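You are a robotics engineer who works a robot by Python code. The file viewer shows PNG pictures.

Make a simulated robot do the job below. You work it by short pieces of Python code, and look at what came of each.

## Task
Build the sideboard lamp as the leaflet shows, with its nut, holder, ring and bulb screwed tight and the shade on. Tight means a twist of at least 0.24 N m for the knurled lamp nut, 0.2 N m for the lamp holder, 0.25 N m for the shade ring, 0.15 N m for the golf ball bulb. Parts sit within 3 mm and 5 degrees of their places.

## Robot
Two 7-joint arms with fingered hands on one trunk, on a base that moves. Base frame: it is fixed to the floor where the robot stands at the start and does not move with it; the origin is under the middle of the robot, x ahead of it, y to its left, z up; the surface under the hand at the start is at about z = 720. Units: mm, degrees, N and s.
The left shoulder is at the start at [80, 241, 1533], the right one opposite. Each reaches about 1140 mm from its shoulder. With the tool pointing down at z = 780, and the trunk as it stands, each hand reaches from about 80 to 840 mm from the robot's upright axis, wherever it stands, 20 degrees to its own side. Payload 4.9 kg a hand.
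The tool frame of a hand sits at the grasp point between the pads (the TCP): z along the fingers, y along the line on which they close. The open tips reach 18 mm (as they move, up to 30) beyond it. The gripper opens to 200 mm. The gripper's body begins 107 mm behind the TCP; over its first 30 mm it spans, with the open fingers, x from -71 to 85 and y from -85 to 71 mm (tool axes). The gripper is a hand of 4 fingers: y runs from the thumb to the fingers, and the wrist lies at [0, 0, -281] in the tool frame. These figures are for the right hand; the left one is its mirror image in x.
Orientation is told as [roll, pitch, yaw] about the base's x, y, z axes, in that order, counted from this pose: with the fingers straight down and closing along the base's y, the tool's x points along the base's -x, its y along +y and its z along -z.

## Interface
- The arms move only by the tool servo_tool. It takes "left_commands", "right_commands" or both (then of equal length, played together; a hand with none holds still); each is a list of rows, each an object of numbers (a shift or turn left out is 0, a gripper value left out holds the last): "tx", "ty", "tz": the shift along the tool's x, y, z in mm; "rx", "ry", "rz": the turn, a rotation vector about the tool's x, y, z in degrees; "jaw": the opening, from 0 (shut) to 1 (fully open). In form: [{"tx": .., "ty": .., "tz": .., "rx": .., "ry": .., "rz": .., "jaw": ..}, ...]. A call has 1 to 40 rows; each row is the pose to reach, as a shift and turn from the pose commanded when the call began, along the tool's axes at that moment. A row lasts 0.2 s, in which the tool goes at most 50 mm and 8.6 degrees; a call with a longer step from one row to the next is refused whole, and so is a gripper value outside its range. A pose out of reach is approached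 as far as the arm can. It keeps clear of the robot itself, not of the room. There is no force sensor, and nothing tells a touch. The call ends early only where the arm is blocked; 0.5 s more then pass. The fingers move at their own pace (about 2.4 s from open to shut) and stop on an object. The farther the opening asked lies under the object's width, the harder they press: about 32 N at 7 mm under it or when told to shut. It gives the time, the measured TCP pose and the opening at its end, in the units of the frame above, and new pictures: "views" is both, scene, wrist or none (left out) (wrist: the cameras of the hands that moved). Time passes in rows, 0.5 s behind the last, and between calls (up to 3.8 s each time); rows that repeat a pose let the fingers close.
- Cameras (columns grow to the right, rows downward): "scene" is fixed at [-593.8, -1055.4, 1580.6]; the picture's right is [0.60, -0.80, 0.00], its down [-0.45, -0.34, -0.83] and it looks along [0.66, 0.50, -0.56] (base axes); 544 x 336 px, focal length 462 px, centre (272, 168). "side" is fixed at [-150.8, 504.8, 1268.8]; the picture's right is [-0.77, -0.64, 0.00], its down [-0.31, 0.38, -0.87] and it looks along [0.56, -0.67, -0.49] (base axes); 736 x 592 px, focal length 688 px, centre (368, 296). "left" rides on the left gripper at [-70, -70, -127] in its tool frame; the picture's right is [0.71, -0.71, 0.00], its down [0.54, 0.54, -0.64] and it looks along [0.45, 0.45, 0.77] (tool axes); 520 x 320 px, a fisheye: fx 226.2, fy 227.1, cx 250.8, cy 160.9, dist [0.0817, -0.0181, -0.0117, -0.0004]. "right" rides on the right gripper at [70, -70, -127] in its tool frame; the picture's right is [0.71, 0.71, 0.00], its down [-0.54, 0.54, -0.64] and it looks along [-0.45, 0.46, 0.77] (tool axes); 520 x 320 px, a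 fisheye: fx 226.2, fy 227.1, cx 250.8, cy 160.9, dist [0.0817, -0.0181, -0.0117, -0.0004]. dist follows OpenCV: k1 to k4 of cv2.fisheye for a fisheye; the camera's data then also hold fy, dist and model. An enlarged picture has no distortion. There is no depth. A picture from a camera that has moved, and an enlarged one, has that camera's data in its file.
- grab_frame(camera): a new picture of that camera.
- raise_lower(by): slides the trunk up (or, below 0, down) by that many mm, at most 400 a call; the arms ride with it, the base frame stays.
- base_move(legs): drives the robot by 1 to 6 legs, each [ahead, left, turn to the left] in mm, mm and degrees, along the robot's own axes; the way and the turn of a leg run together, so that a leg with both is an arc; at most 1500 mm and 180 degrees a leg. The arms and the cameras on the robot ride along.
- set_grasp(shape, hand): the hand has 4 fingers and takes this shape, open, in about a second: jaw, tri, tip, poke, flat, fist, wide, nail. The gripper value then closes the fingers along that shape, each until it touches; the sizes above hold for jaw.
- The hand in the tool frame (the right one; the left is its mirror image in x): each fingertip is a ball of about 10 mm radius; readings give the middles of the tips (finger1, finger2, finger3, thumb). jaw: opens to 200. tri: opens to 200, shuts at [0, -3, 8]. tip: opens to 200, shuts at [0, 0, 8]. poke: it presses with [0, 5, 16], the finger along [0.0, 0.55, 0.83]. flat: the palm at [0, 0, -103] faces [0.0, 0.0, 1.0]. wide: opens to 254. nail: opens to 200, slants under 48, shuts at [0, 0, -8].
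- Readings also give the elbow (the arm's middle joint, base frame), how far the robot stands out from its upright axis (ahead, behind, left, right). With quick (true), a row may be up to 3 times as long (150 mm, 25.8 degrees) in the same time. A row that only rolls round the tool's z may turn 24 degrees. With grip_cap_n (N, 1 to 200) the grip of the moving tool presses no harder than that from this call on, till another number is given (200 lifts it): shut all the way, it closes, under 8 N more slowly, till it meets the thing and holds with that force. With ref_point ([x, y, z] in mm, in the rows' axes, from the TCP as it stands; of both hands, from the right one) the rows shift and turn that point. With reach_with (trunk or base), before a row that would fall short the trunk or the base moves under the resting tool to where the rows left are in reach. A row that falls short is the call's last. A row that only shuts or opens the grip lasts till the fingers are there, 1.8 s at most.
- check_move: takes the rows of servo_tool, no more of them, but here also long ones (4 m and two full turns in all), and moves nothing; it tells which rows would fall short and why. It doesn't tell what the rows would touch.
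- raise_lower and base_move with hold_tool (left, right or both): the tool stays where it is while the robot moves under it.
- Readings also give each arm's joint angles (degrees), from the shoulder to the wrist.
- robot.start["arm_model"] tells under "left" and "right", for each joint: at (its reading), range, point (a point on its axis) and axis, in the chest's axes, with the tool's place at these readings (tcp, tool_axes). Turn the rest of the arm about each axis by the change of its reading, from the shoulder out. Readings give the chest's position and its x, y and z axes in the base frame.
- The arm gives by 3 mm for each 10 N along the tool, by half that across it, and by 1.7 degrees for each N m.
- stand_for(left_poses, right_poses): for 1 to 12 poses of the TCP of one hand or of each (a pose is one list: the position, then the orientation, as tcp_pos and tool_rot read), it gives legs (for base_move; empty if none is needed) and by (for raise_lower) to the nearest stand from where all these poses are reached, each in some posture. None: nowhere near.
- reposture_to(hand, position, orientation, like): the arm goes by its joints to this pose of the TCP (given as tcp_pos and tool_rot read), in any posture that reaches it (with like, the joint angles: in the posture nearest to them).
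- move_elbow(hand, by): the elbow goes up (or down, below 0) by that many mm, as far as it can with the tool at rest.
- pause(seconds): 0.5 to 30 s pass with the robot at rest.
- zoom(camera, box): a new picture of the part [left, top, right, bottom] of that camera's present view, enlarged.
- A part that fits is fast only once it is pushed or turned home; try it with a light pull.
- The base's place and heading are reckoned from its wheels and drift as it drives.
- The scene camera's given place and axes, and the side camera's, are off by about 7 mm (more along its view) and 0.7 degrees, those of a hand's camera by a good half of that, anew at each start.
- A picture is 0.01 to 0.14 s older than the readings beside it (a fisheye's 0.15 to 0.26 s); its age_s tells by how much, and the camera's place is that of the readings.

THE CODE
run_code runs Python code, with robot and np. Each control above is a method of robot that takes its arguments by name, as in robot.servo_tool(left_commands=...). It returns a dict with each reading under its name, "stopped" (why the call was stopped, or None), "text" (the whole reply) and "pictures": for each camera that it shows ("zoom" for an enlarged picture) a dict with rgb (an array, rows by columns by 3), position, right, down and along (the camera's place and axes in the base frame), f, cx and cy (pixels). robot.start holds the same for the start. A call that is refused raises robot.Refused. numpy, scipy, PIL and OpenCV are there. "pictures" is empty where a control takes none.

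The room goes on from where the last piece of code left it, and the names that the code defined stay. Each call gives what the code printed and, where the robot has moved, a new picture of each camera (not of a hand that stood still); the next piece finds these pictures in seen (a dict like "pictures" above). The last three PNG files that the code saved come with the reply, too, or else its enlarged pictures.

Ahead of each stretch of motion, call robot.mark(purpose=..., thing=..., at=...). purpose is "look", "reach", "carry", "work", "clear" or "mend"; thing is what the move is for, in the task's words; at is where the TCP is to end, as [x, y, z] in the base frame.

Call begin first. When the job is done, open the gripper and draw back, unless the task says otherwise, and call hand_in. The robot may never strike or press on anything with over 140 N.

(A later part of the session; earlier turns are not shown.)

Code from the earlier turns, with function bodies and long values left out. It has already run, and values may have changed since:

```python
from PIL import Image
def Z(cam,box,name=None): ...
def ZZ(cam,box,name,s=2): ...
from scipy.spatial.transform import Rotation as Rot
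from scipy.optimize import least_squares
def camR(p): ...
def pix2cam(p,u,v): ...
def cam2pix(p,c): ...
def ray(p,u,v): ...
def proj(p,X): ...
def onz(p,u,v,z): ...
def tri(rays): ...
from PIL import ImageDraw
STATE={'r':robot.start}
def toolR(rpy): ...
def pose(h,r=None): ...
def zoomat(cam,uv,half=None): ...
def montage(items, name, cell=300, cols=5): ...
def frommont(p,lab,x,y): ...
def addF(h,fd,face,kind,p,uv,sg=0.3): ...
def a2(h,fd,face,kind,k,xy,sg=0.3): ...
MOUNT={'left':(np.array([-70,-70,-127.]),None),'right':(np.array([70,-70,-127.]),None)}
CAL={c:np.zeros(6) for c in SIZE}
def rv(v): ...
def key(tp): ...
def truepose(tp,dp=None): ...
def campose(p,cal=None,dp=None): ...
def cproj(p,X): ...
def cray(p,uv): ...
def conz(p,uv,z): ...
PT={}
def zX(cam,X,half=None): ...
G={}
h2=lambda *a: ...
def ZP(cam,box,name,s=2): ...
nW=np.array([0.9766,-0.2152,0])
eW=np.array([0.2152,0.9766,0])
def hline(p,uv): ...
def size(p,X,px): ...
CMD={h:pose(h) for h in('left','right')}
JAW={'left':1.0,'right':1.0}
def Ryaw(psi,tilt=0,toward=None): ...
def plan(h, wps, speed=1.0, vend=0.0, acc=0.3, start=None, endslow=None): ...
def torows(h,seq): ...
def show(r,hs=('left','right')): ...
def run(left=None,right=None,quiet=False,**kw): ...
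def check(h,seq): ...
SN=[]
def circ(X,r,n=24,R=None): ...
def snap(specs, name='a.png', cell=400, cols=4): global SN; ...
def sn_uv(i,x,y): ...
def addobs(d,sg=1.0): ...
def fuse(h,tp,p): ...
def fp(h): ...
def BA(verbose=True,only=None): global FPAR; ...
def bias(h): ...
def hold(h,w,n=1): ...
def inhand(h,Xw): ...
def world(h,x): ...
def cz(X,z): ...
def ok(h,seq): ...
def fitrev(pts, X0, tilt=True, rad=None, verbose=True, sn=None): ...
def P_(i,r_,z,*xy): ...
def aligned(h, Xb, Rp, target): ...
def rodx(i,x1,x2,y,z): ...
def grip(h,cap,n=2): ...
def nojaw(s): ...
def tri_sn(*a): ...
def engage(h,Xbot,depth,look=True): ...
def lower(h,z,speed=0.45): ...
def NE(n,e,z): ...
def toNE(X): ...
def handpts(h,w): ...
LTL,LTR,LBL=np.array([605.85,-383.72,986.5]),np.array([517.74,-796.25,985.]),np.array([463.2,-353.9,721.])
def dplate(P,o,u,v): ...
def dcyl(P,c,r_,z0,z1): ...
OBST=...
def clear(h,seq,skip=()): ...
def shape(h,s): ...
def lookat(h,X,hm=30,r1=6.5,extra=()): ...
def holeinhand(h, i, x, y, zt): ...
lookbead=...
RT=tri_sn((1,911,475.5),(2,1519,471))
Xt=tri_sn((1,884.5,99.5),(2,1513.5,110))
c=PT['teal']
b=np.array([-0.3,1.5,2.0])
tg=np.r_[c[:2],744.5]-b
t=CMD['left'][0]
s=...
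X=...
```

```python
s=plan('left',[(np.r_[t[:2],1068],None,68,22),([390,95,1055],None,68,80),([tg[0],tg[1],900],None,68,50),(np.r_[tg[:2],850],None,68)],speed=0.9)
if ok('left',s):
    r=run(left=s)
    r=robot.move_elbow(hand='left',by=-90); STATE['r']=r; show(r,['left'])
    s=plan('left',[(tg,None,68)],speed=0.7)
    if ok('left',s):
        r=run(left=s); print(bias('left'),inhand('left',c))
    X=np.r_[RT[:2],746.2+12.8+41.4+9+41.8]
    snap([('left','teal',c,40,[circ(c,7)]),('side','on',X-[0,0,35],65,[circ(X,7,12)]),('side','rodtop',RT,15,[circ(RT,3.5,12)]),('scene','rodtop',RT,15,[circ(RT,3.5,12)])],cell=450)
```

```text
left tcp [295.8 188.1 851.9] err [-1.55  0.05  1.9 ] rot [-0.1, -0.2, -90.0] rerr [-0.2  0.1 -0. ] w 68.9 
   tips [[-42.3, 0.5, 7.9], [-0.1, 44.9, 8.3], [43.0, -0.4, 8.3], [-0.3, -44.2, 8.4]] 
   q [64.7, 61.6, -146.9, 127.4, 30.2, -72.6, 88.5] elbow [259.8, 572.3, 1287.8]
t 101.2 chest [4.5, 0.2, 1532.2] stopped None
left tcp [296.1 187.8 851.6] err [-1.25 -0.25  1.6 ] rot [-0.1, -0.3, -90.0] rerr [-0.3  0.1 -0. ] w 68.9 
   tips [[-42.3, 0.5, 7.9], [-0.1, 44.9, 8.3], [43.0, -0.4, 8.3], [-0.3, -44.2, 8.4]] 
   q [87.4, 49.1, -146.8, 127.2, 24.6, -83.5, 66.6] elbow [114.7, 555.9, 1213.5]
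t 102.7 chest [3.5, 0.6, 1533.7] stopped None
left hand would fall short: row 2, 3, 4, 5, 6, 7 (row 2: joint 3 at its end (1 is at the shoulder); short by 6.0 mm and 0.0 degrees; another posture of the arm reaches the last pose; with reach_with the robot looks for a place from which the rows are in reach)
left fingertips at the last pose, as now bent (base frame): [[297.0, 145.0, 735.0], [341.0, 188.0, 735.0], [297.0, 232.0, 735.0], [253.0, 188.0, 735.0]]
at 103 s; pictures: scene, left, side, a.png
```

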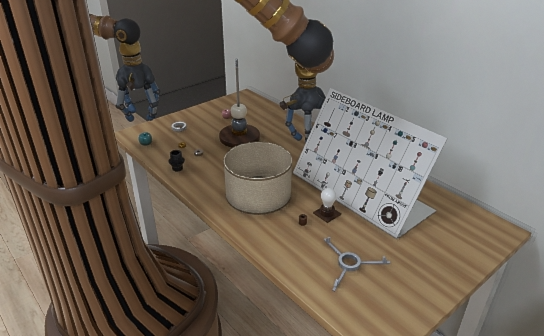

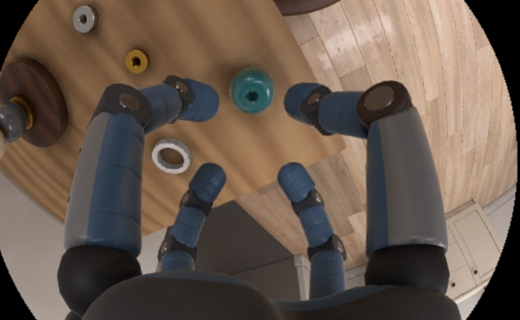

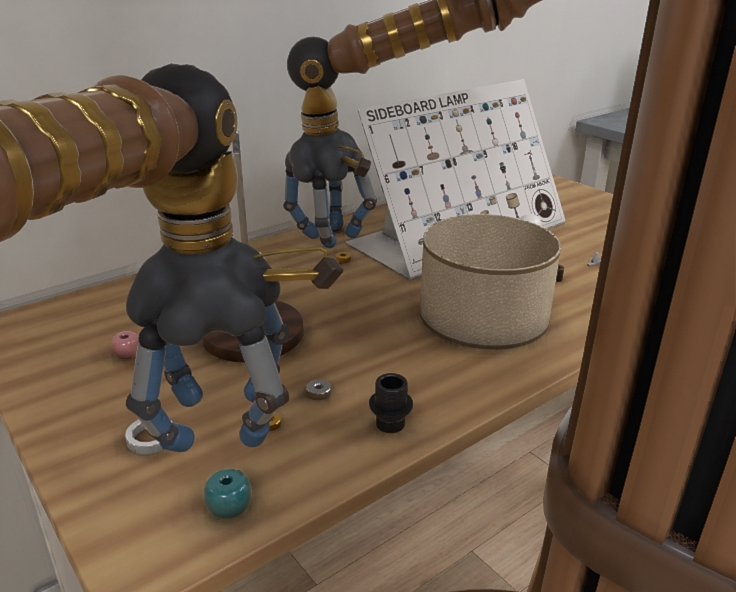

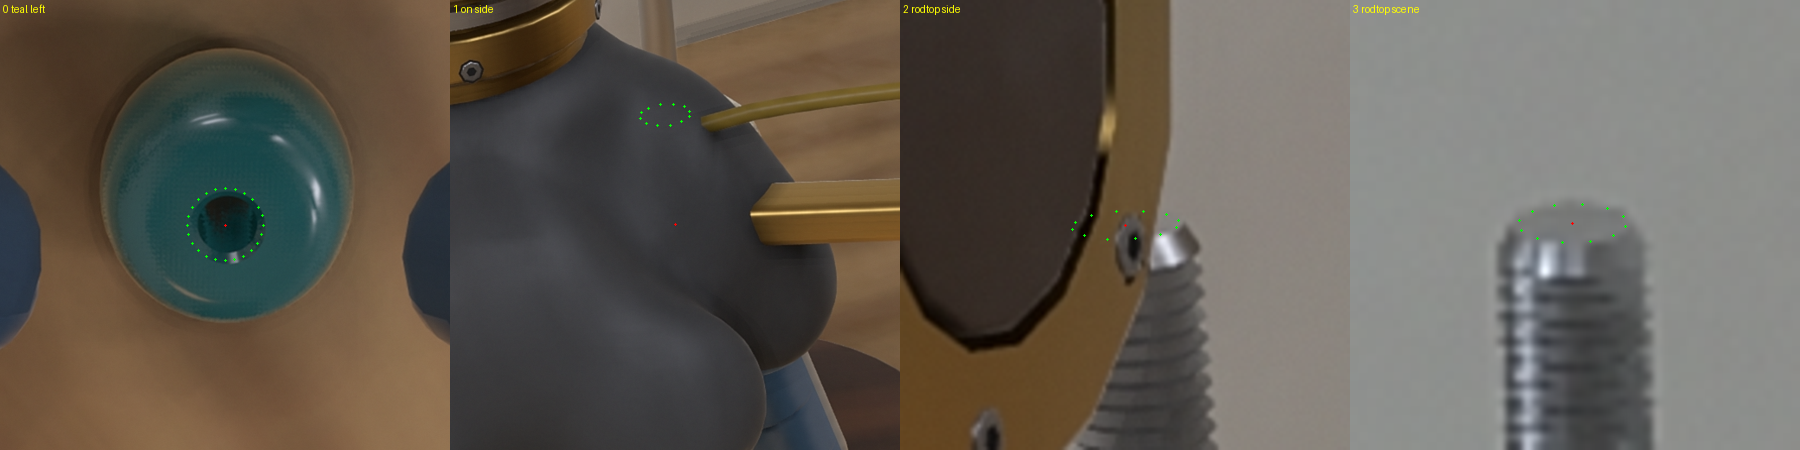

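```python
AM=robot.start['arm_model']
def FK(h,q,chest=None):
    m=AM[h]; R=np.eye(3); t=np.zeros(3); pts=[]
    for i in range(7):
        p=np.array(m['point'][i]); pts.append(R@p+t)
        Ri=rv(np.array(m['axis'][i])/np.linalg.norm(m['axis'][i])*(q[i]-m['at'][i])); t=R@(p-Ri@p)+t; R=R@Ri
    c=np.array(STATE['r']['chest position'] if chest is None else chest); A=np.array(robot.start['chest axes']).T
    return c+A@(R@np.array(m['tcp'])+t),A@R@np.array(m['tool_axes']).T,[c+A@p for p in pts]
def IK(h,t,R,q0,chest=None,w=0.02,margin=2):
    rg=np.array(AM[h]['range'])
    def res(q):
        a,B,_=FK(h,q,chest); return np.r_[a-t,5*np.degrees(Rot.from_matrix(B@R.T).as_rotvec()),w*(q-q0)]
    s=least_squares(res,np.clip(q0,rg[:,0]+margin+.1,rg[:,1]-margin-.1),bounds=(rg[:,0]+margin,rg[:,1]-margin)); return s.x,round(float(np.linalg.norm(s.fun[:6])),1),FK(h,s.x,chest)[2][3]
r=STATE['r']; ql=np.array(r['left_joint angles']); qr=np.array(r['right_joint angles'])
print(FK('left',ql)[0],r['left_tcp_pos'],FK('right',qr)[0],r['right_tcp_pos'])
for dz in (0,-40,-80):
    ch=np.array([6,-1,1533+dz])
    print('trunk',dz)
    for lean in (0,3,6): print(' teal',lean,IK('left',tg,Ryaw(-90,lean,[1,-0.3,0]),ql,ch,margin=0.3))
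    print(' spD',IK('right',np.r_[PT['spD'][:2],741],Ryaw(32.6,6,-nW),qr,ch))
    print(' spD lane',IK('right',NE(776,-467,741),Ryaw(32.6),qr,ch))
    print(' blue',IK('right',np.r_[PT['blue'][:2],741],Ryaw(32.6,6,-nW),qr,ch))
    print(' holder',IK('left',np.r_[PT['holder'][:2],775],Ryaw(-90),ql,ch,margin=0.3))
    print(' rod',IK('left',np.r_[RT[:2],1080],Ryaw(-90),ql,ch))
```

```text
[292.31 190.43 852.16] [296.1, 187.8, 851.6] [ 605.48 -312.23  792.4 ] [610.3, -314.6, 790.6]
trunk 0
 teal 0 (array([  76.02,   46.89, -146.7 ,  109.64,   27.01,  -70.92,   69.96]), 14.2, array([ 175.1 ,  530.56, 1202.18]))
 teal 3 (array([  75.88,   46.75, -146.7 ,  109.37,   28.25,  -71.78,   69.6 ]), 3.8, array([ 175.62,  529.55, 1201.46]))
 teal 6 (array([  83.72,   42.06, -145.78,  108.42,   27.58,  -77.33,   61.25]), 0.0, array([ 133.03,  512.19, 1178.14]))
 spD (array([  53.11,   52.48,  -94.36,   31.74,   71.44,  -50.66, -136.95]), 0.1, array([ 324.59, -497.11, 1258.24]))
 spD lane (array([  45.7 ,   52.59,  -87.88,   20.28,   73.29,  -55.96, -143.58]), 0.2, array([ 358.19, -465.74, 1262.65]))
 blue (array([  47.2 ,   54.26, -107.07,   50.37,   65.42,  -50.95, -105.31]), 0.0, array([ 350.71, -473.95, 1262.04]))
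 holder (array([  72.01,   22.9 , -146.7 ,  107.8 ,   12.34,  -88.4 ,   76.45]), 0.0, array([ 145.4 ,  370.35, 1107.7 ]))
 rod (array([ 21.56,  63.6 , -91.86, 108.06,  64.25, -96.33,  85.49]), 0.0, array([ 467.09,  350.66, 1333.04]))
trunk -40
 teal 0 (array([  76.03,   50.02, -146.7 ,  116.36,   27.12,  -73.84,   72.75]), 8.6, array([ 179.32,  547.7 , 1179.24]))
 teal 3 (array([  83.62,   45.88, -146.7 ,  115.89,   26.24,  -78.34,   65.32]), 0.0, array([ 135.47,  534.79, 1156.9 ]))
 teal 6 (array([  84.19,   43.99, -144.73,  114.57,   28.65,  -81.66,   62.47]), 0.0, array([ 132.64,  524.6 , 1147.86]))
 spD (array([  60.08,   56.24, -100.44,   44.95,   69.98,  -54.05, -128.94]), 0.0, array([ 298.47, -538.04, 1238.33]))
 spD lane (array([  56.32,   55.82,  -96.55,   39.11,   71.11,  -60.29, -132.73]), 0.0, array([ 317.76, -522.53, 1237.92]))
 blue (array([  50.95,   58.07, -109.4 ,   59.14,   64.92,  -54.1 , -100.72]), 0.0, array([ 344.69, -504.19, 1244.88]))
 holder (array([  73.63,   22.97, -146.7 ,  113.51,   12.39,  -93.92,   76.06]), 0.0, array([ 141.9 ,  372.61, 1067.86]))
 rod (array([ 21.03,  67.36, -89.93, 109.96,  68.6 , -97.61,  87.47]), 0.0, array([ 480.02,  351.66, 1320.97]))
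trunk -80
 teal 0 (array([  76.18,   52.95, -146.7 ,  122.8 ,   26.92,  -76.53,   75.45]), 1.1, array([ 182.25,  563.13, 1156.01]))
 teal 3 (array([  85.68,   46.69, -145.41,  121.71,   26.95,  -83.43,   64.78]), 0.0, array([ 126.09,  541.63, 1121.53]))
 teal 6 (array([  84.49,   45.59, -143.25,  120.36,   29.99,  -86.04,   63.61]), 0.0, array([ 132.98,  534.7 , 1116.43]))
 spD (array([  64.18,   59.8 , -103.13,   53.91,   69.64,  -57.05, -124.03]), 0.0, array([ 282.38, -565.83, 1220.01]))
 spD lane (array([  61.3 ,   59.12,  -99.73,   49.26,   70.81,  -63.59, -127.4 ]), 0.0, array([ 298.2 , -553.62, 1217.54]))
 blue (array([  53.69,   61.47, -110.14,   66.24,   64.94,  -57.19,  -97.5 ]), 0.0, array([ 339.77, -527.82, 1226.96]))
 holder (array([  75.6 ,   22.34, -146.7 ,  118.83,   12.21,  -99.66,   75.19]), 0.0, array([ 136.22,  370.13, 1026.32]))
 rod (array([ 20.51,  71.35, -87.96, 111.36,  73.21, -98.51,  89.25]), 0.0, array([ 491.69,  352.07, 1311.45]))
at 103 s; pictures: none, as the robot has not moved
```

```python
RTeal=Ryaw(-90,7.5,[np.cos(np.radians(-30)),np.sin(np.radians(-30)),0])
b=np.array([-0.8,0.3,2.0]); tg=np.r_[c[:2],739.3]-RTeal[:,2]*8-b
s=plan('left',[(tg-RTeal[:,2]*50,RTeal,68,25),(tg,None,68)],speed=0.7)
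clear('left',s,skip=['teal'])
robot.mark(purpose='reach',thing='teal bead',at=tg.round(1).tolist())
if ok('left',s):
    r=run(left=s); print(bias('left'),inhand('left',c))
    X=np.r_[RT[:2],746.2+12.8+41.4+9+41.8]
    snap([('left','teal',c,40,[circ(c,7)]),('side','teal',c,50,[circ(c,7)]),('side','rodtop',RT,15,[circ(RT,3.5,12)]),('right','spC',PT['spC'],25,[circ(PT['spC'],6.5,12)])],cell=450)
```

```text
{}
left tcp [299.4 187.8 745.7] err [ 0.65 -0.93  0.47] rot [-6.5, 3.5, -90.2] rerr [-0.24 -0.    0.01] w 68.9 
   tips [[-42.3, 0.5, 7.9], [-0.1, 44.9, 8.3], [43.0, -0.4, 8.3], [-0.3, -44.2, 8.4]] 
   q [82.4, 41.7, -145.1, 108.6, 27.5, -80.0, 62.3] elbow [140.5, 508.4, 1177.1]
t 104.4 chest [4.9, 0.7, 1532.9] stopped None
(array([ 1.01, -0.73,  0.78]), array([-0.17, -0.02, -0.03])) [  2.21  -3.91 -10.25]
at 104 s; pictures: scene, left, side, a.png
```

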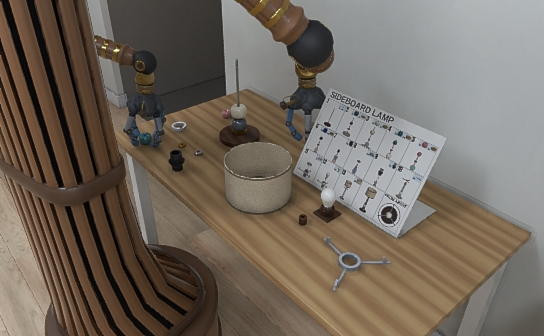

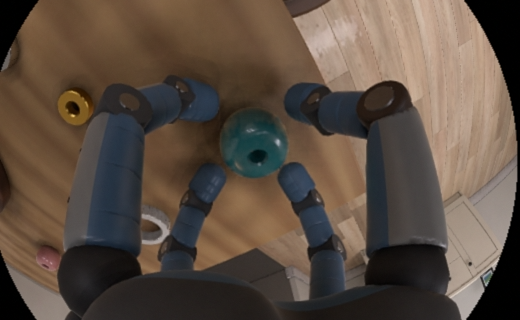

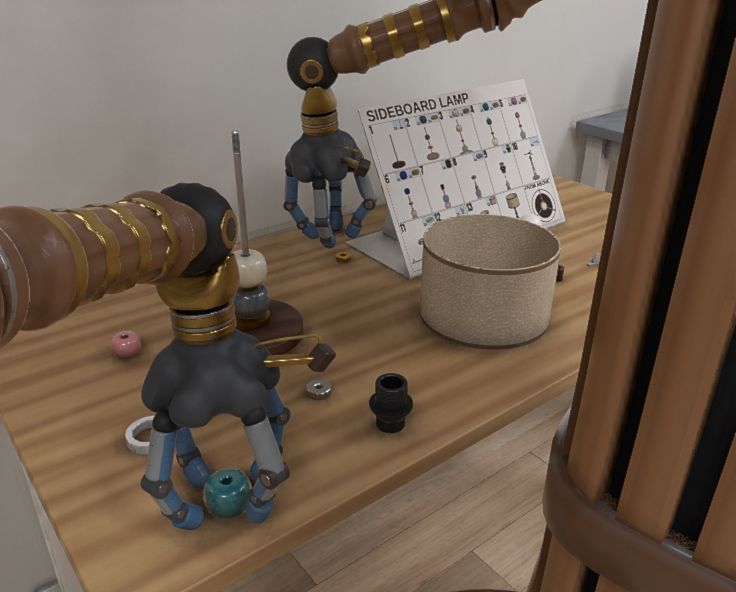

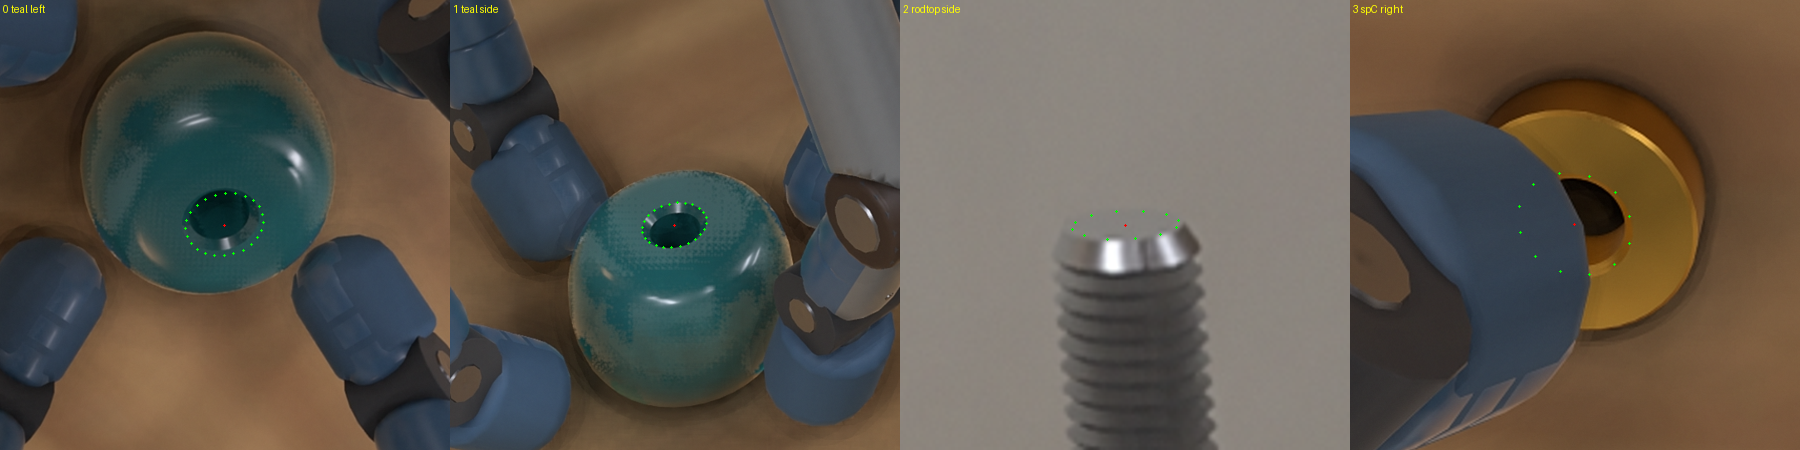

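```python
spC=PT['spC']; b=np.array([-0.4,2.0,0.6])
RC=Ryaw(-57.4,8,eW)
tC=np.r_[spC[:2],734.5]-RC[:,2]*8-b
s=plan('right',[(tC+[0,0,22],RC,34,12),(tC,None,34)],speed=0.4)
JAW['right']=44/200
clear('right',[(a+b,R_,j) for a,R_,j in s])
robot.mark(purpose='reach',thing='brass spacer',at=tC.round(1).tolist())
if ok('right',s):
    r=run(right=s); print(bias('right'),inhand('right',spC))
    snap([('right','spC',spC,35,[circ(spC,6.5,12)]),('side','spC',spC,55,[circ(spC,6.5,12)]),('side','leaf',LTL+[0,0,-60],130),('scene','leaf',LTL+[0,0,-60],130)],cell=450)
```

```text
{'leaf': (1.0, 2, [-21.0, -50.0, -150.0])}
right tcp [ 607.7 -336.2  742. ] err [0.07 3.42 0.18] rot [-5.6, -5.8, -56.9] rerr [-0.09 -0.15  0.23] w 33.8 
   tips [[26.0, 0.0, 8.3], [0.5, 26.5, 7.9], [-27.2, 0.0, 7.3], [0.6, -27.3, 8.3]] 
   q [54.7, 47.7, -109.3, 73.3, 44.6, -70.5, 4.9] elbow [296.8, -479.5, 1223.3]
t 105.8 chest [3.6, 1.0, 1533.5] stopped None
(array([0.06, 3.01, 0.7 ]), array([-0.08, -0.15,  0.24])) [ 0.   -0.39 13.74]
at 106 s; pictures: scene, right, side, a.png
```

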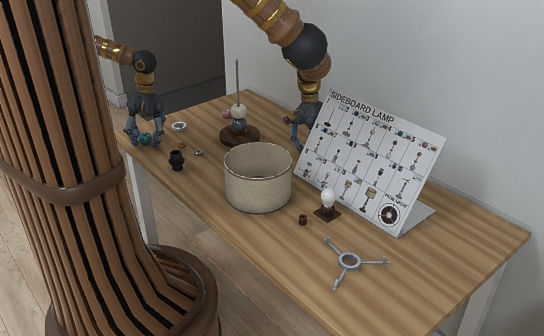

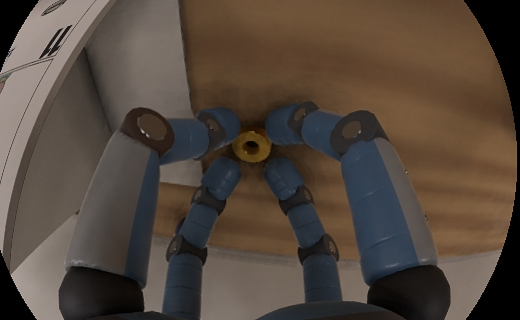

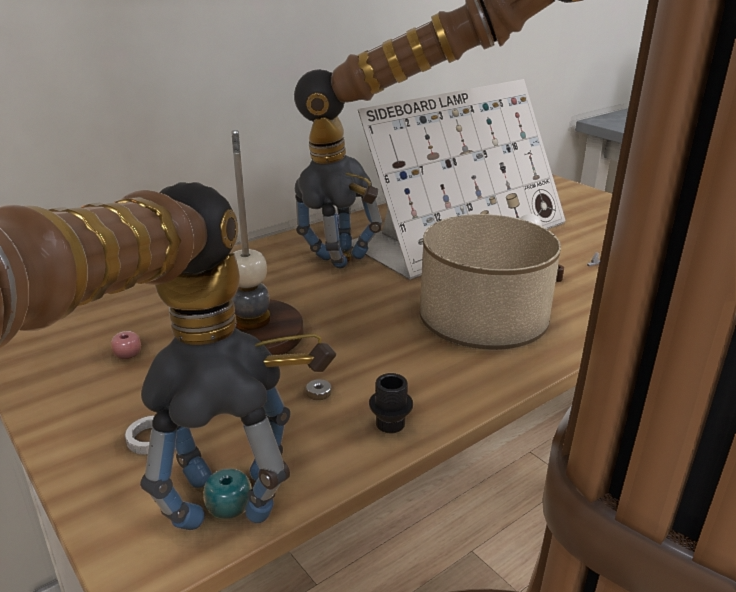

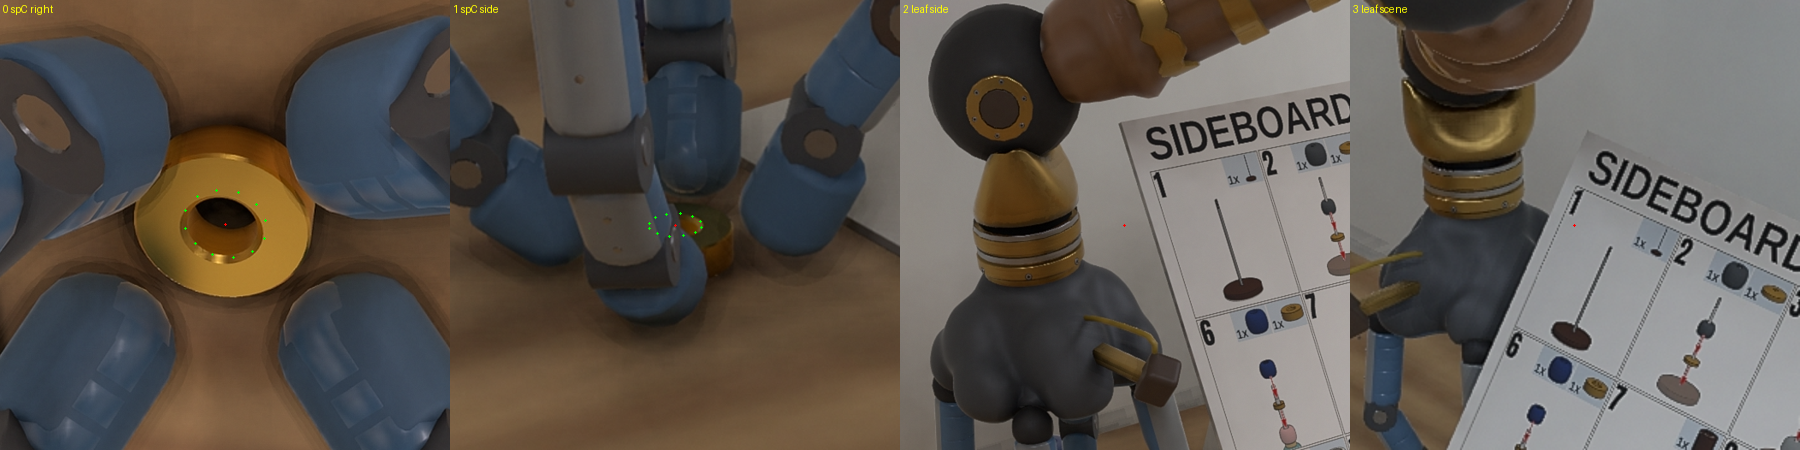

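```python
b=np.array([0,2.8,0.7]); R0=Ryaw(-57.4)
t1=NE(665,-160,740.6)-b; t2=NE(665,-128,740.4)-b
s=plan('right',[(t1,R0,27,10),(t2,None,27)],speed=0.22)
clear('right',[(a+b,R_,j) for a,R_,j in s])
robot.mark(purpose='work',thing='brass spacer',at=t2.round(1).tolist())
if ok('right',s):
    r=run(right=s); print(bias('right'))
    X=NE(665,-131,729)
    snap([('right','spC',X,35,[circ(X,6.5,12)]),('side','spC',X,55,[circ(X,6.5,12)]),('side','old',spC,55,[circ(spC,6.5,12)])],cell=450)
```

```text
{'leaf': (7.9, 0, [-21.0, -50.0, -150.0])}
right tcp [ 621.5 -268.8  743.1] err [-0.39  2.11  3.4 ] rot [0.2, 0.1, -57.3] rerr [ 0.19 -0.11  0.1 ] w 26.4 
   tips [[19.0, 0.0, 7.0], [-0.3, 19.3, 6.2], [-18.8, 0.1, 6.1], [0.5, -19.6, 6.2]] 
   q [52.5, 44.9, -105.1, 73.2, 47.3, -67.4, 3.1] elbow [300.7, -460.5, 1209.2]
t 108.1 chest [4.6, 0.4, 1534.3] stopped None
(array([-0.94,  1.66,  3.94]), array([ 0.11, -0.13,  0.12]))
at 108 s; pictures: scene, right, side, a.png
```

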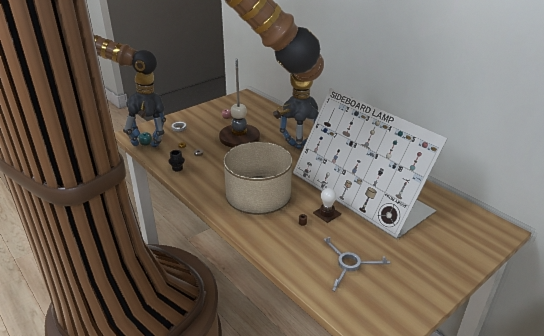

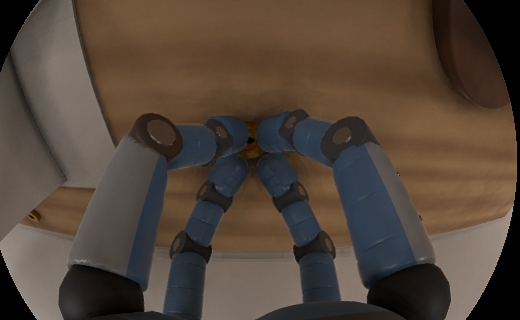

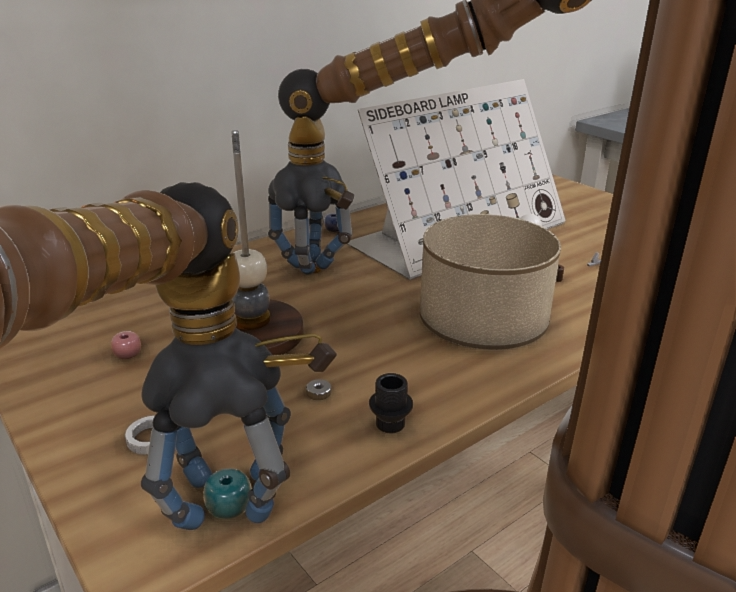

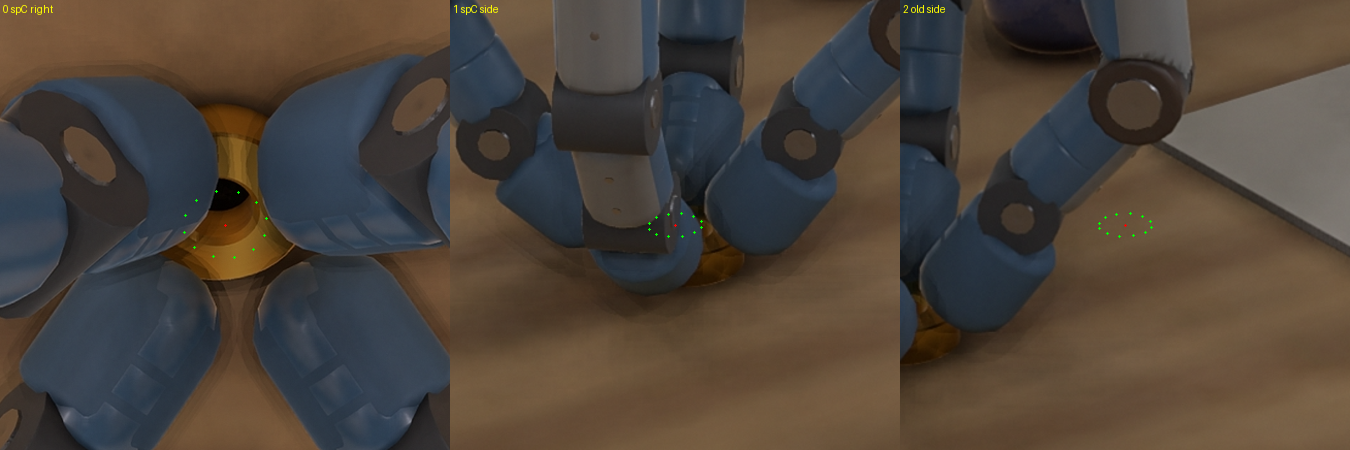

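```python
OBST['strut']=lambda P:np.minimum(dplate(P,NE(712,-330,721),NE(655,-330,945)-NE(712,-330,721),-nW*60),dplate(P,NE(712,-580,721),NE(655,-580,945)-NE(712,-580,721),-nW*60))-2
bl=PT['blue']; b=np.array([0,2.0,1.0]); RB=Ryaw(-57.4,6,-nW)
tB=np.r_[bl[:2],735.8]-RB[:,2]*8-b
t=CMD['right'][0]; JAW['right']=44/200
s=hold('right',44)+plan('right',[(t+[0,0,42],None,50,18),(NE(775,-200,792)-b,RB,54,30),(tB-RB[:,2]*44,RB,54,18),(tB,None,54)],speed=0.6)
clear('right',[(a+b,R_,j) for a,R_,j in s]); print(len(s))
robot.mark(purpose='reach',thing='blue bead',at=tB.round(1).tolist())
if ok('right',s):
    r=run(right=s); print(bias('right'),inhand('right',bl))
    X=NE(665,-129,729)
    snap([('right','blue',bl,35,[circ(bl,7,12)]),('side','blue',bl,55,[circ(bl,7,12)]),('side','spC',X,25,[circ(X,6.5,12)]),('scene','spC',X,25,[circ(X,6.5,12)])],cell=450)
```

```text
{'leaf': (9.3, 8, [72.0, -72.0, -130.0]), 'wall': (9.0, 12, [-73.0, 0.0, -48.0]), 'strut': (20.9, 12, [0.0, -73.0, -48.0]), 'blue': (5.5, 11, [-37.0, 0.0, 8.0])}
13
right tcp [ 710.6 -430.4  743.9] err [-1.29  1.45  1.14] rot [4.3, -4.2, -57.4] rerr [ 0.06 -0.02  0.16] w 53.9 
   tips [[36.4, 0.6, 8.3], [0.0, 36.3, 7.8], [-36.3, -0.2, 7.8], [-1.0, -36.6, 7.9]] 
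   q [50.4, 49.5, -97.8, 53.2, 55.7, -56.3, -17.6] elbow [325.5, -474.0, 1238.7]
t 111.8 chest [5.6, -0.7, 1533.4] stopped None
(array([-0.98,  1.28,  1.25]), array([ 0.1 , -0.01,  0.2 ])) [-0.92  2.21 -5.31]
at 112 s; pictures: scene, right, side, a.png
```

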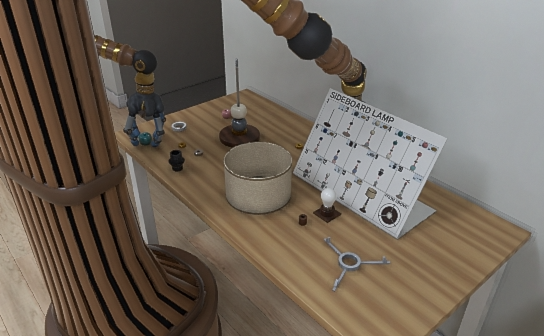

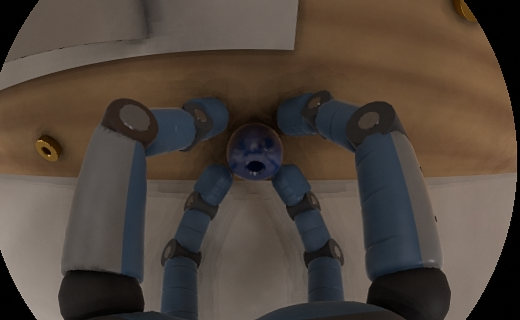

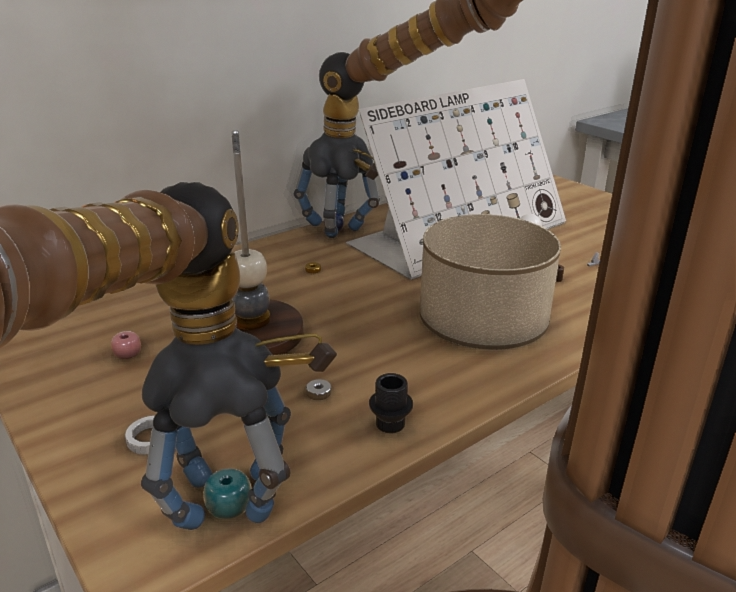

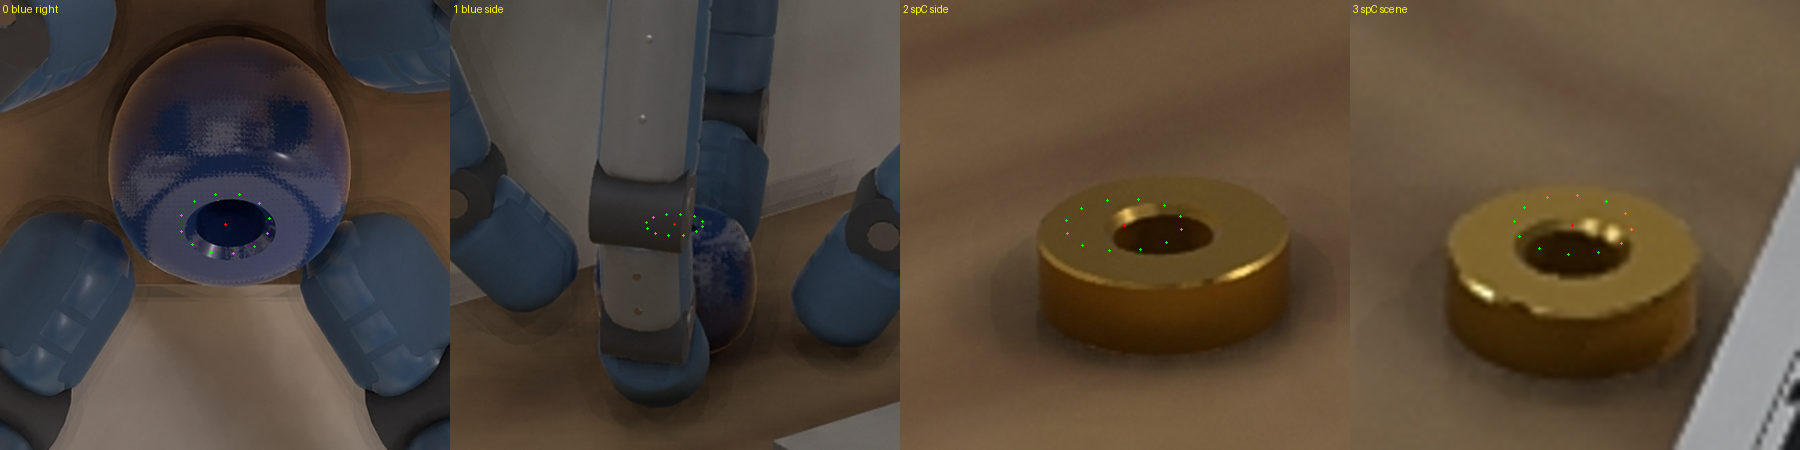

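```python
PT['spC2']=tri_sn((2,1163,228),(3,1573,246)); print(toNE(PT['spC2']))
G['gap']=ZP('right',[20,0,310,200],'b.png')
p=G['gap']
im=Image.open('b.png'); d=ImageDraw.Draw(im)
for X in [NE(712,e,722) for e in range(-330,-600,-30)]+[NE(714,e,722) for e in range(-243,-330,-20)]+[NE(838,e,720) for e in range(-200,-600,-40)]:
    u=cproj(p,X)*2; d.ellipse([u[0]-2,u[1]-2,u[0]+2,u[1]+2],fill=(0,255,0))
im.save('b.png')
spD=PT['spD']
snap([('right','spD',spD,30,[circ(spD,6.5,12)]),('side','strut',NE(690,-330,780),90,[np.array([NE(712-57*k,-330,721+224*k) for k in np.linspace(0,1,12)])])],cell=600)
```

```text
tri [ 618.09 -271.54  728.89] [0.0, 0.0]
[ 662.06 -132.18  728.89]
at 112 s; pictures: b.png, a.png
```

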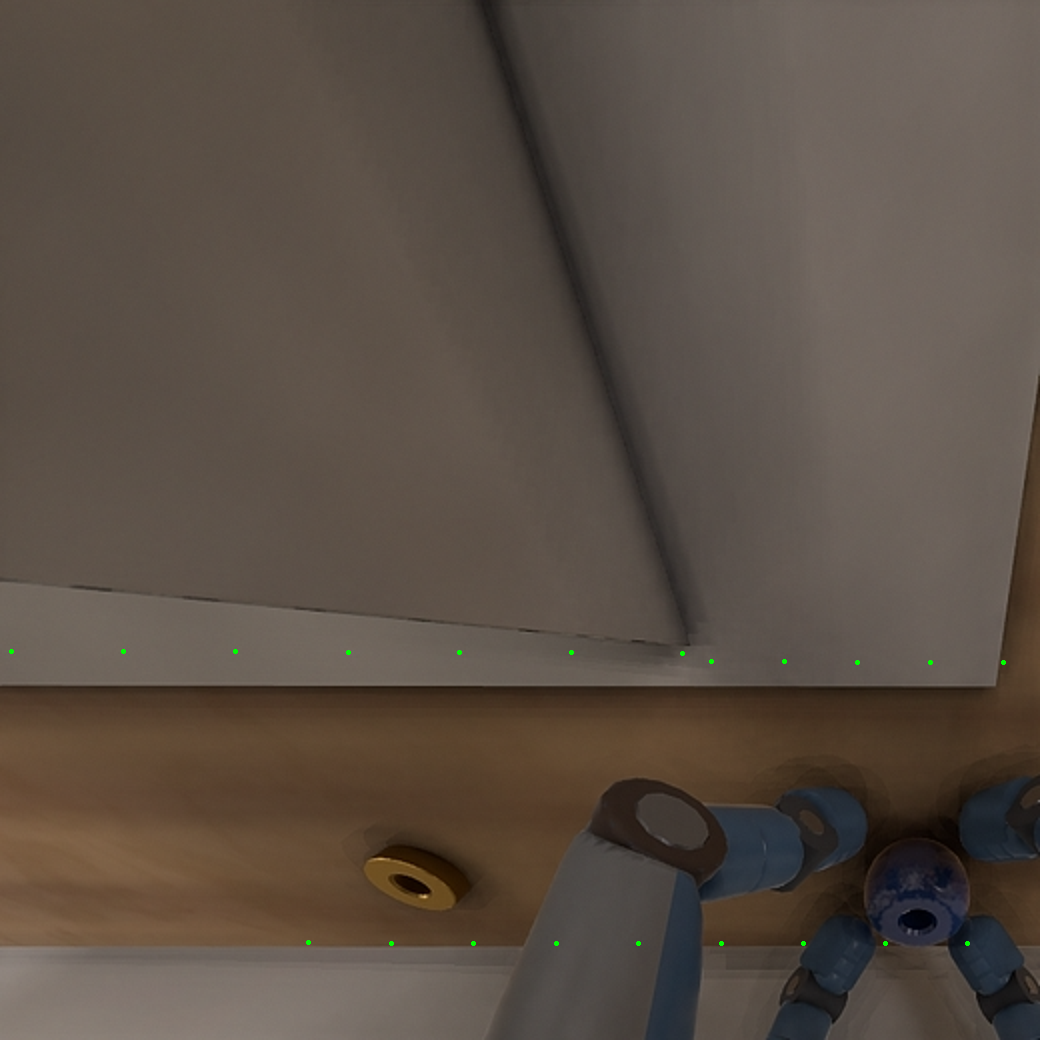

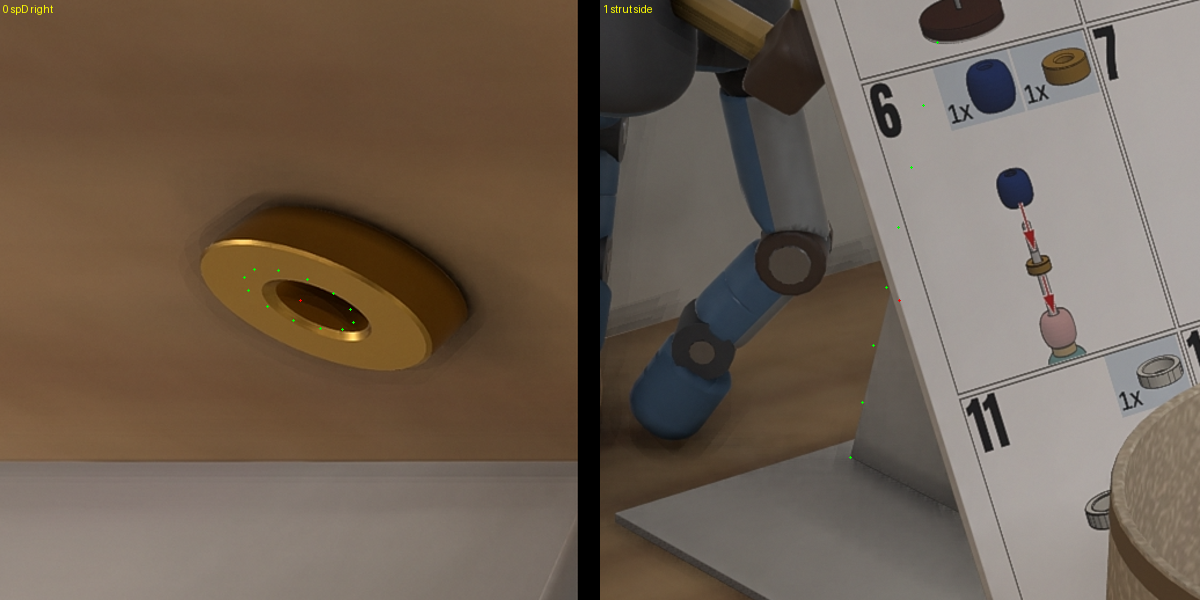

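```python
addobs({0:(316,310)}); BA(only=['spD']); spD=PT['spD']; print(toNE(spD))
OBST['foot']=lambda P:dplate(P,NE(722,-243,722),-eW*423,-nW*190)-1
del OBST['blue']
grip('right',12)
t=CMD['right'][0]; dest=NE(735,35,0); d=np.r_[dest[:2]-bl[:2],0]
robot.mark(purpose='carry',thing='blue bead',at=(t+d).round(1).tolist())
s=nojaw(plan('right',[(t+[0,0,20]-nW*3,None,None,15),(t+[0,0,24]+eW*150-nW*8,None,None,60),(t+d+[0,0,20],None,None,15),(t+d+[0,0,-0.3],None,None)],speed=0.75,acc=0.2))
JAW['right']=40/200; clear('right',s); JAW['right']=0
if ok('right',s):
    r=run(right=s); print(bias('right'))
    X=np.r_[dest[:2],749.4]
    snap([('right','blue',X,35,[circ(X,7,12)]),('side','blue',X,55,[circ(X,7,12)]),('scene','blue',X,55,[circ(X,7,12)])],cell=450)
```

```text
rms 0.5842579609746942
scene [ 1.5  -5.3   0.04  0.66 -0.06 -0.39]
side [-4.91 -0.02 -0.58  0.34 -0.3  -0.51]
left [ 1.81  3.76  3.9  -0.23  0.13  0.31]
right [-1.56 -0.22  8.94 -0.05 -0.02  0.04]
spD [ 671.77 -624.45  728.97] [0.52 0.63 0.59]
[ 790.43 -465.28  728.97]
grip w 34.1 [[26.2, -1.1, 8.6], [0.5, 26.9, 8.7], [-25.4, -0.3, 7.2], [0.4, -25.6, 8.3]]
{'leaf': (25.1, 2, [72.0, -72.0, -130.0]), 'wall': (11.0, 0, [-71.0, 0.0, -48.0]), 'strut': (23.0, 0, [0.0, -71.0, -48.0]), 'foot': (27.1, 0, [0.0, -52.0, -10.0])}
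right tcp [ 723.6 -124.2  744.4] err [-0.92  1.61  1.94] rot [4.2, -4.2, -57.4] rerr [0.01 0.06 0.15] w 33.4 
   tips [[26.6, -0.1, 9.2], [0.5, 26.9, 8.7], [-25.4, -0.3, 7.2], [0.4, -25.6, 8.3]] 
   q [22.9, 47.1, -93.3, 54.2, 48.6, -60.7, 10.8] elbow [397.3, -328.5, 1226.3]
t 117.9 chest [5.3, 1.0, 1533.5] stopped None
(array([-1.02,  1.87,  2.25]), array([0.03, 0.01, 0.23]))
at 118 s; pictures: scene, right, side, a.png
```

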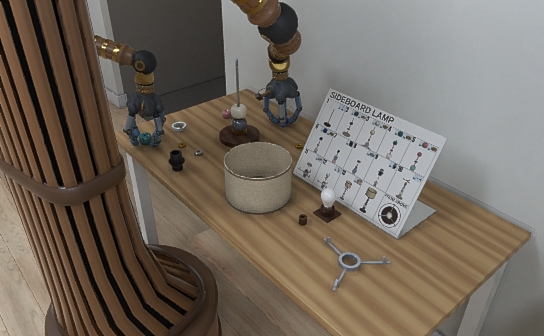

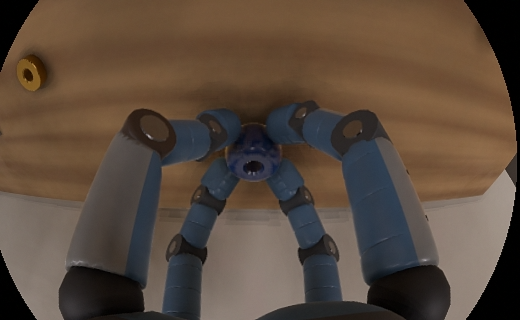

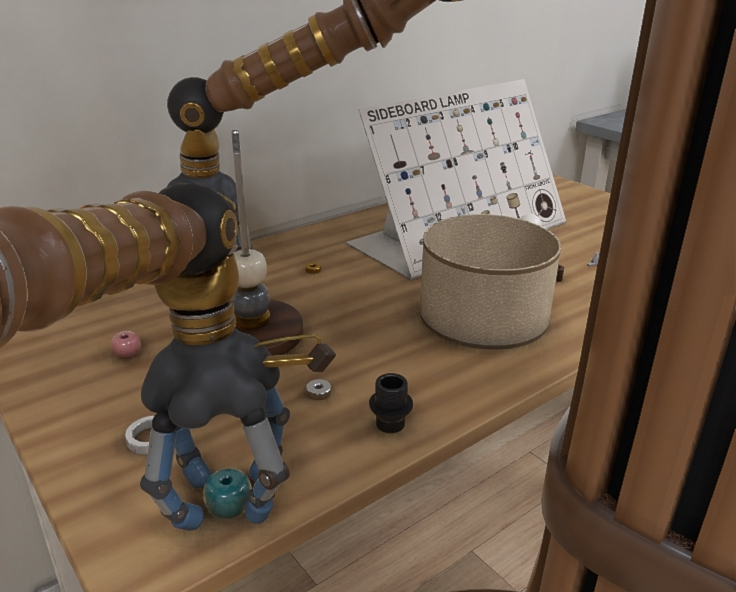

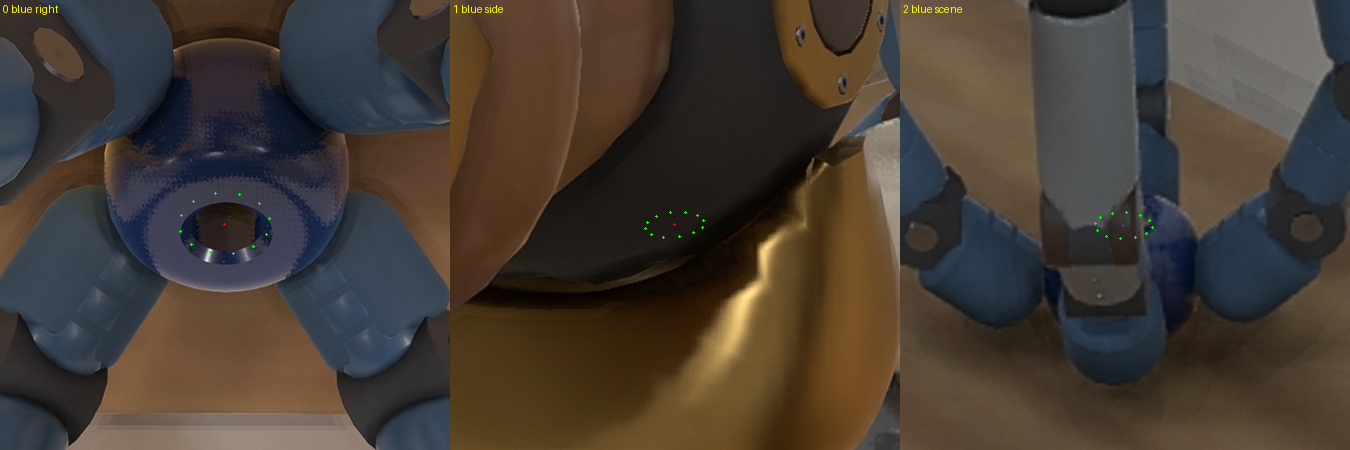

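```python
PT['blue2']=np.r_[dest[:2],749.4]; OBST['blue']=lambda P:dcyl(P,PT['blue2'],20,720,750)
b=np.array([-1,1.5,1.3]); RD=Ryaw(32.6,6,-nW); t=CMD['right'][0]; JAW['right']=56/200
hv=np.r_[spD[:2],733.7]-RD[:,2]*(8+24)-b
s=hold('right',56)+plan('right',[(t+[0,0,48],None,56,20),(NE(772,-130,790)-b,Ryaw(32.6,3,-nW),38,50),(NE(782,-400,780)-b,RD,36,50),(hv,None,36)],speed=0.75)
clear('right',[(a+b,R_,j) for a,R_,j in s]); print(len(s))
def armclear(h,seq):
    q=np.array(STATE['r'][h+'_joint angles']); out={}
    for i,(t,R,j) in enumerate(seq):
        q,e,el=IK(h,t,R,q,w=0.05); W=t-R[:,2]*281; P=np.array([W+(el-W)*k for k in np.linspace(0,1,14)]); rad=np.interp(np.linspace(0,1,14),[0,.6,.85,1],[44,48,58,70])
        for k,f in OBST.items():
            d=(f(P)-rad).min()
            if k not in out or d<out[k][0]: out[k]=(round(float(d)),i)
    print('arm',{k:v for k,v in out.items() if v[0]<60},q)
armclear('right',s)
robot.mark(purpose='reach',thing='brass spacer',at=hv.round(1).tolist())
good=ok('right',s)
```

```text
{'wall': (11.8, 29, [0.0, -70.0, -48.0]), 'strut': (24.2, 22, [70.0, 0.0, -48.0]), 'blue': (5.8, 1, [0.0, 38.0, 8.0])}
30
arm {'leaf': (47, 29), 'wall': (54, 29)} [  56.69   57.86 -107.41   39.58   79.42  -49.17 -131.17]
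at 118 s; pictures: scene, side
```

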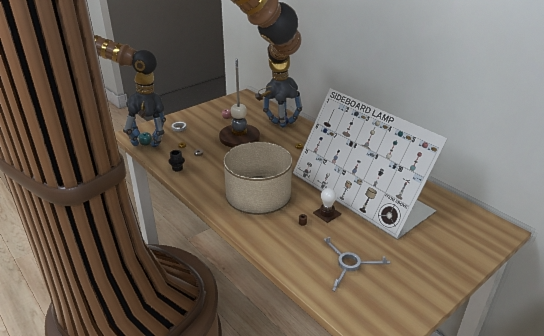

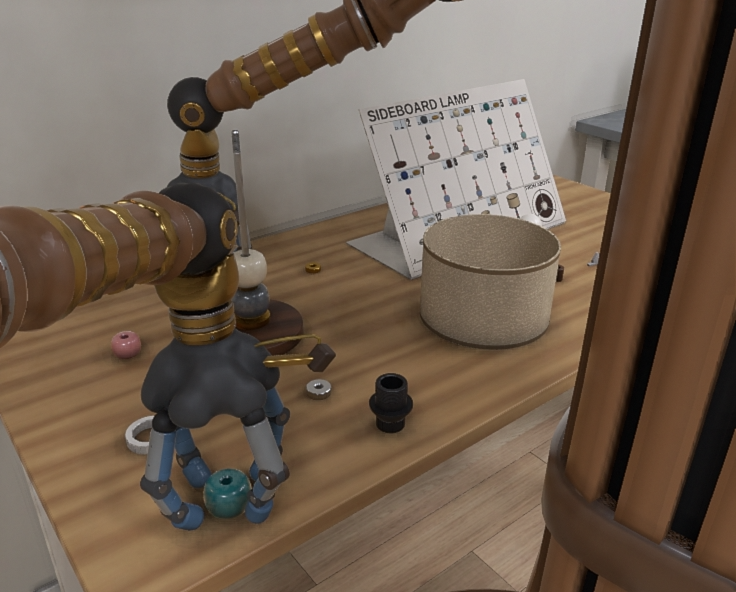

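```python
if good:
    r=run(right=s); print(bias('right'),inhand('right',spD))
    X=PT['blue2']
    snap([('right','spD',spD,35,[circ(spD,6.5,12)]),('scene','blue',X,30,[circ(X,7,12)]),('right','blue',X,30,[circ(X,7,12)])],cell=500)
```

```text
right tcp [ 669.9 -625.1  765.4] err [0.4  0.13 1.18] rot [-4.1, -4.2, 32.7] rerr [ 0.11  0.11 -0.05] w 36.1 
   tips [[28.4, -0.2, 7.5], [-0.5, 27.9, 8.1], [-28.3, -0.3, 8.5], [0.5, -29.7, 7.9]] 
   q [58.3, 58.9, -109.5, 43.3, 78.7, -49.1, -128.2] elbow [310.1, -537.9, 1288.8]
t 126.2 chest [4.2, -1.7, 1533.0] stopped None
(array([0.47, 0.64, 1.25]), array([ 0.01,  0.08, -0.06])) [ 1.07  1.82 36.49]
at 126 s; pictures: scene, right, side, a.png
```

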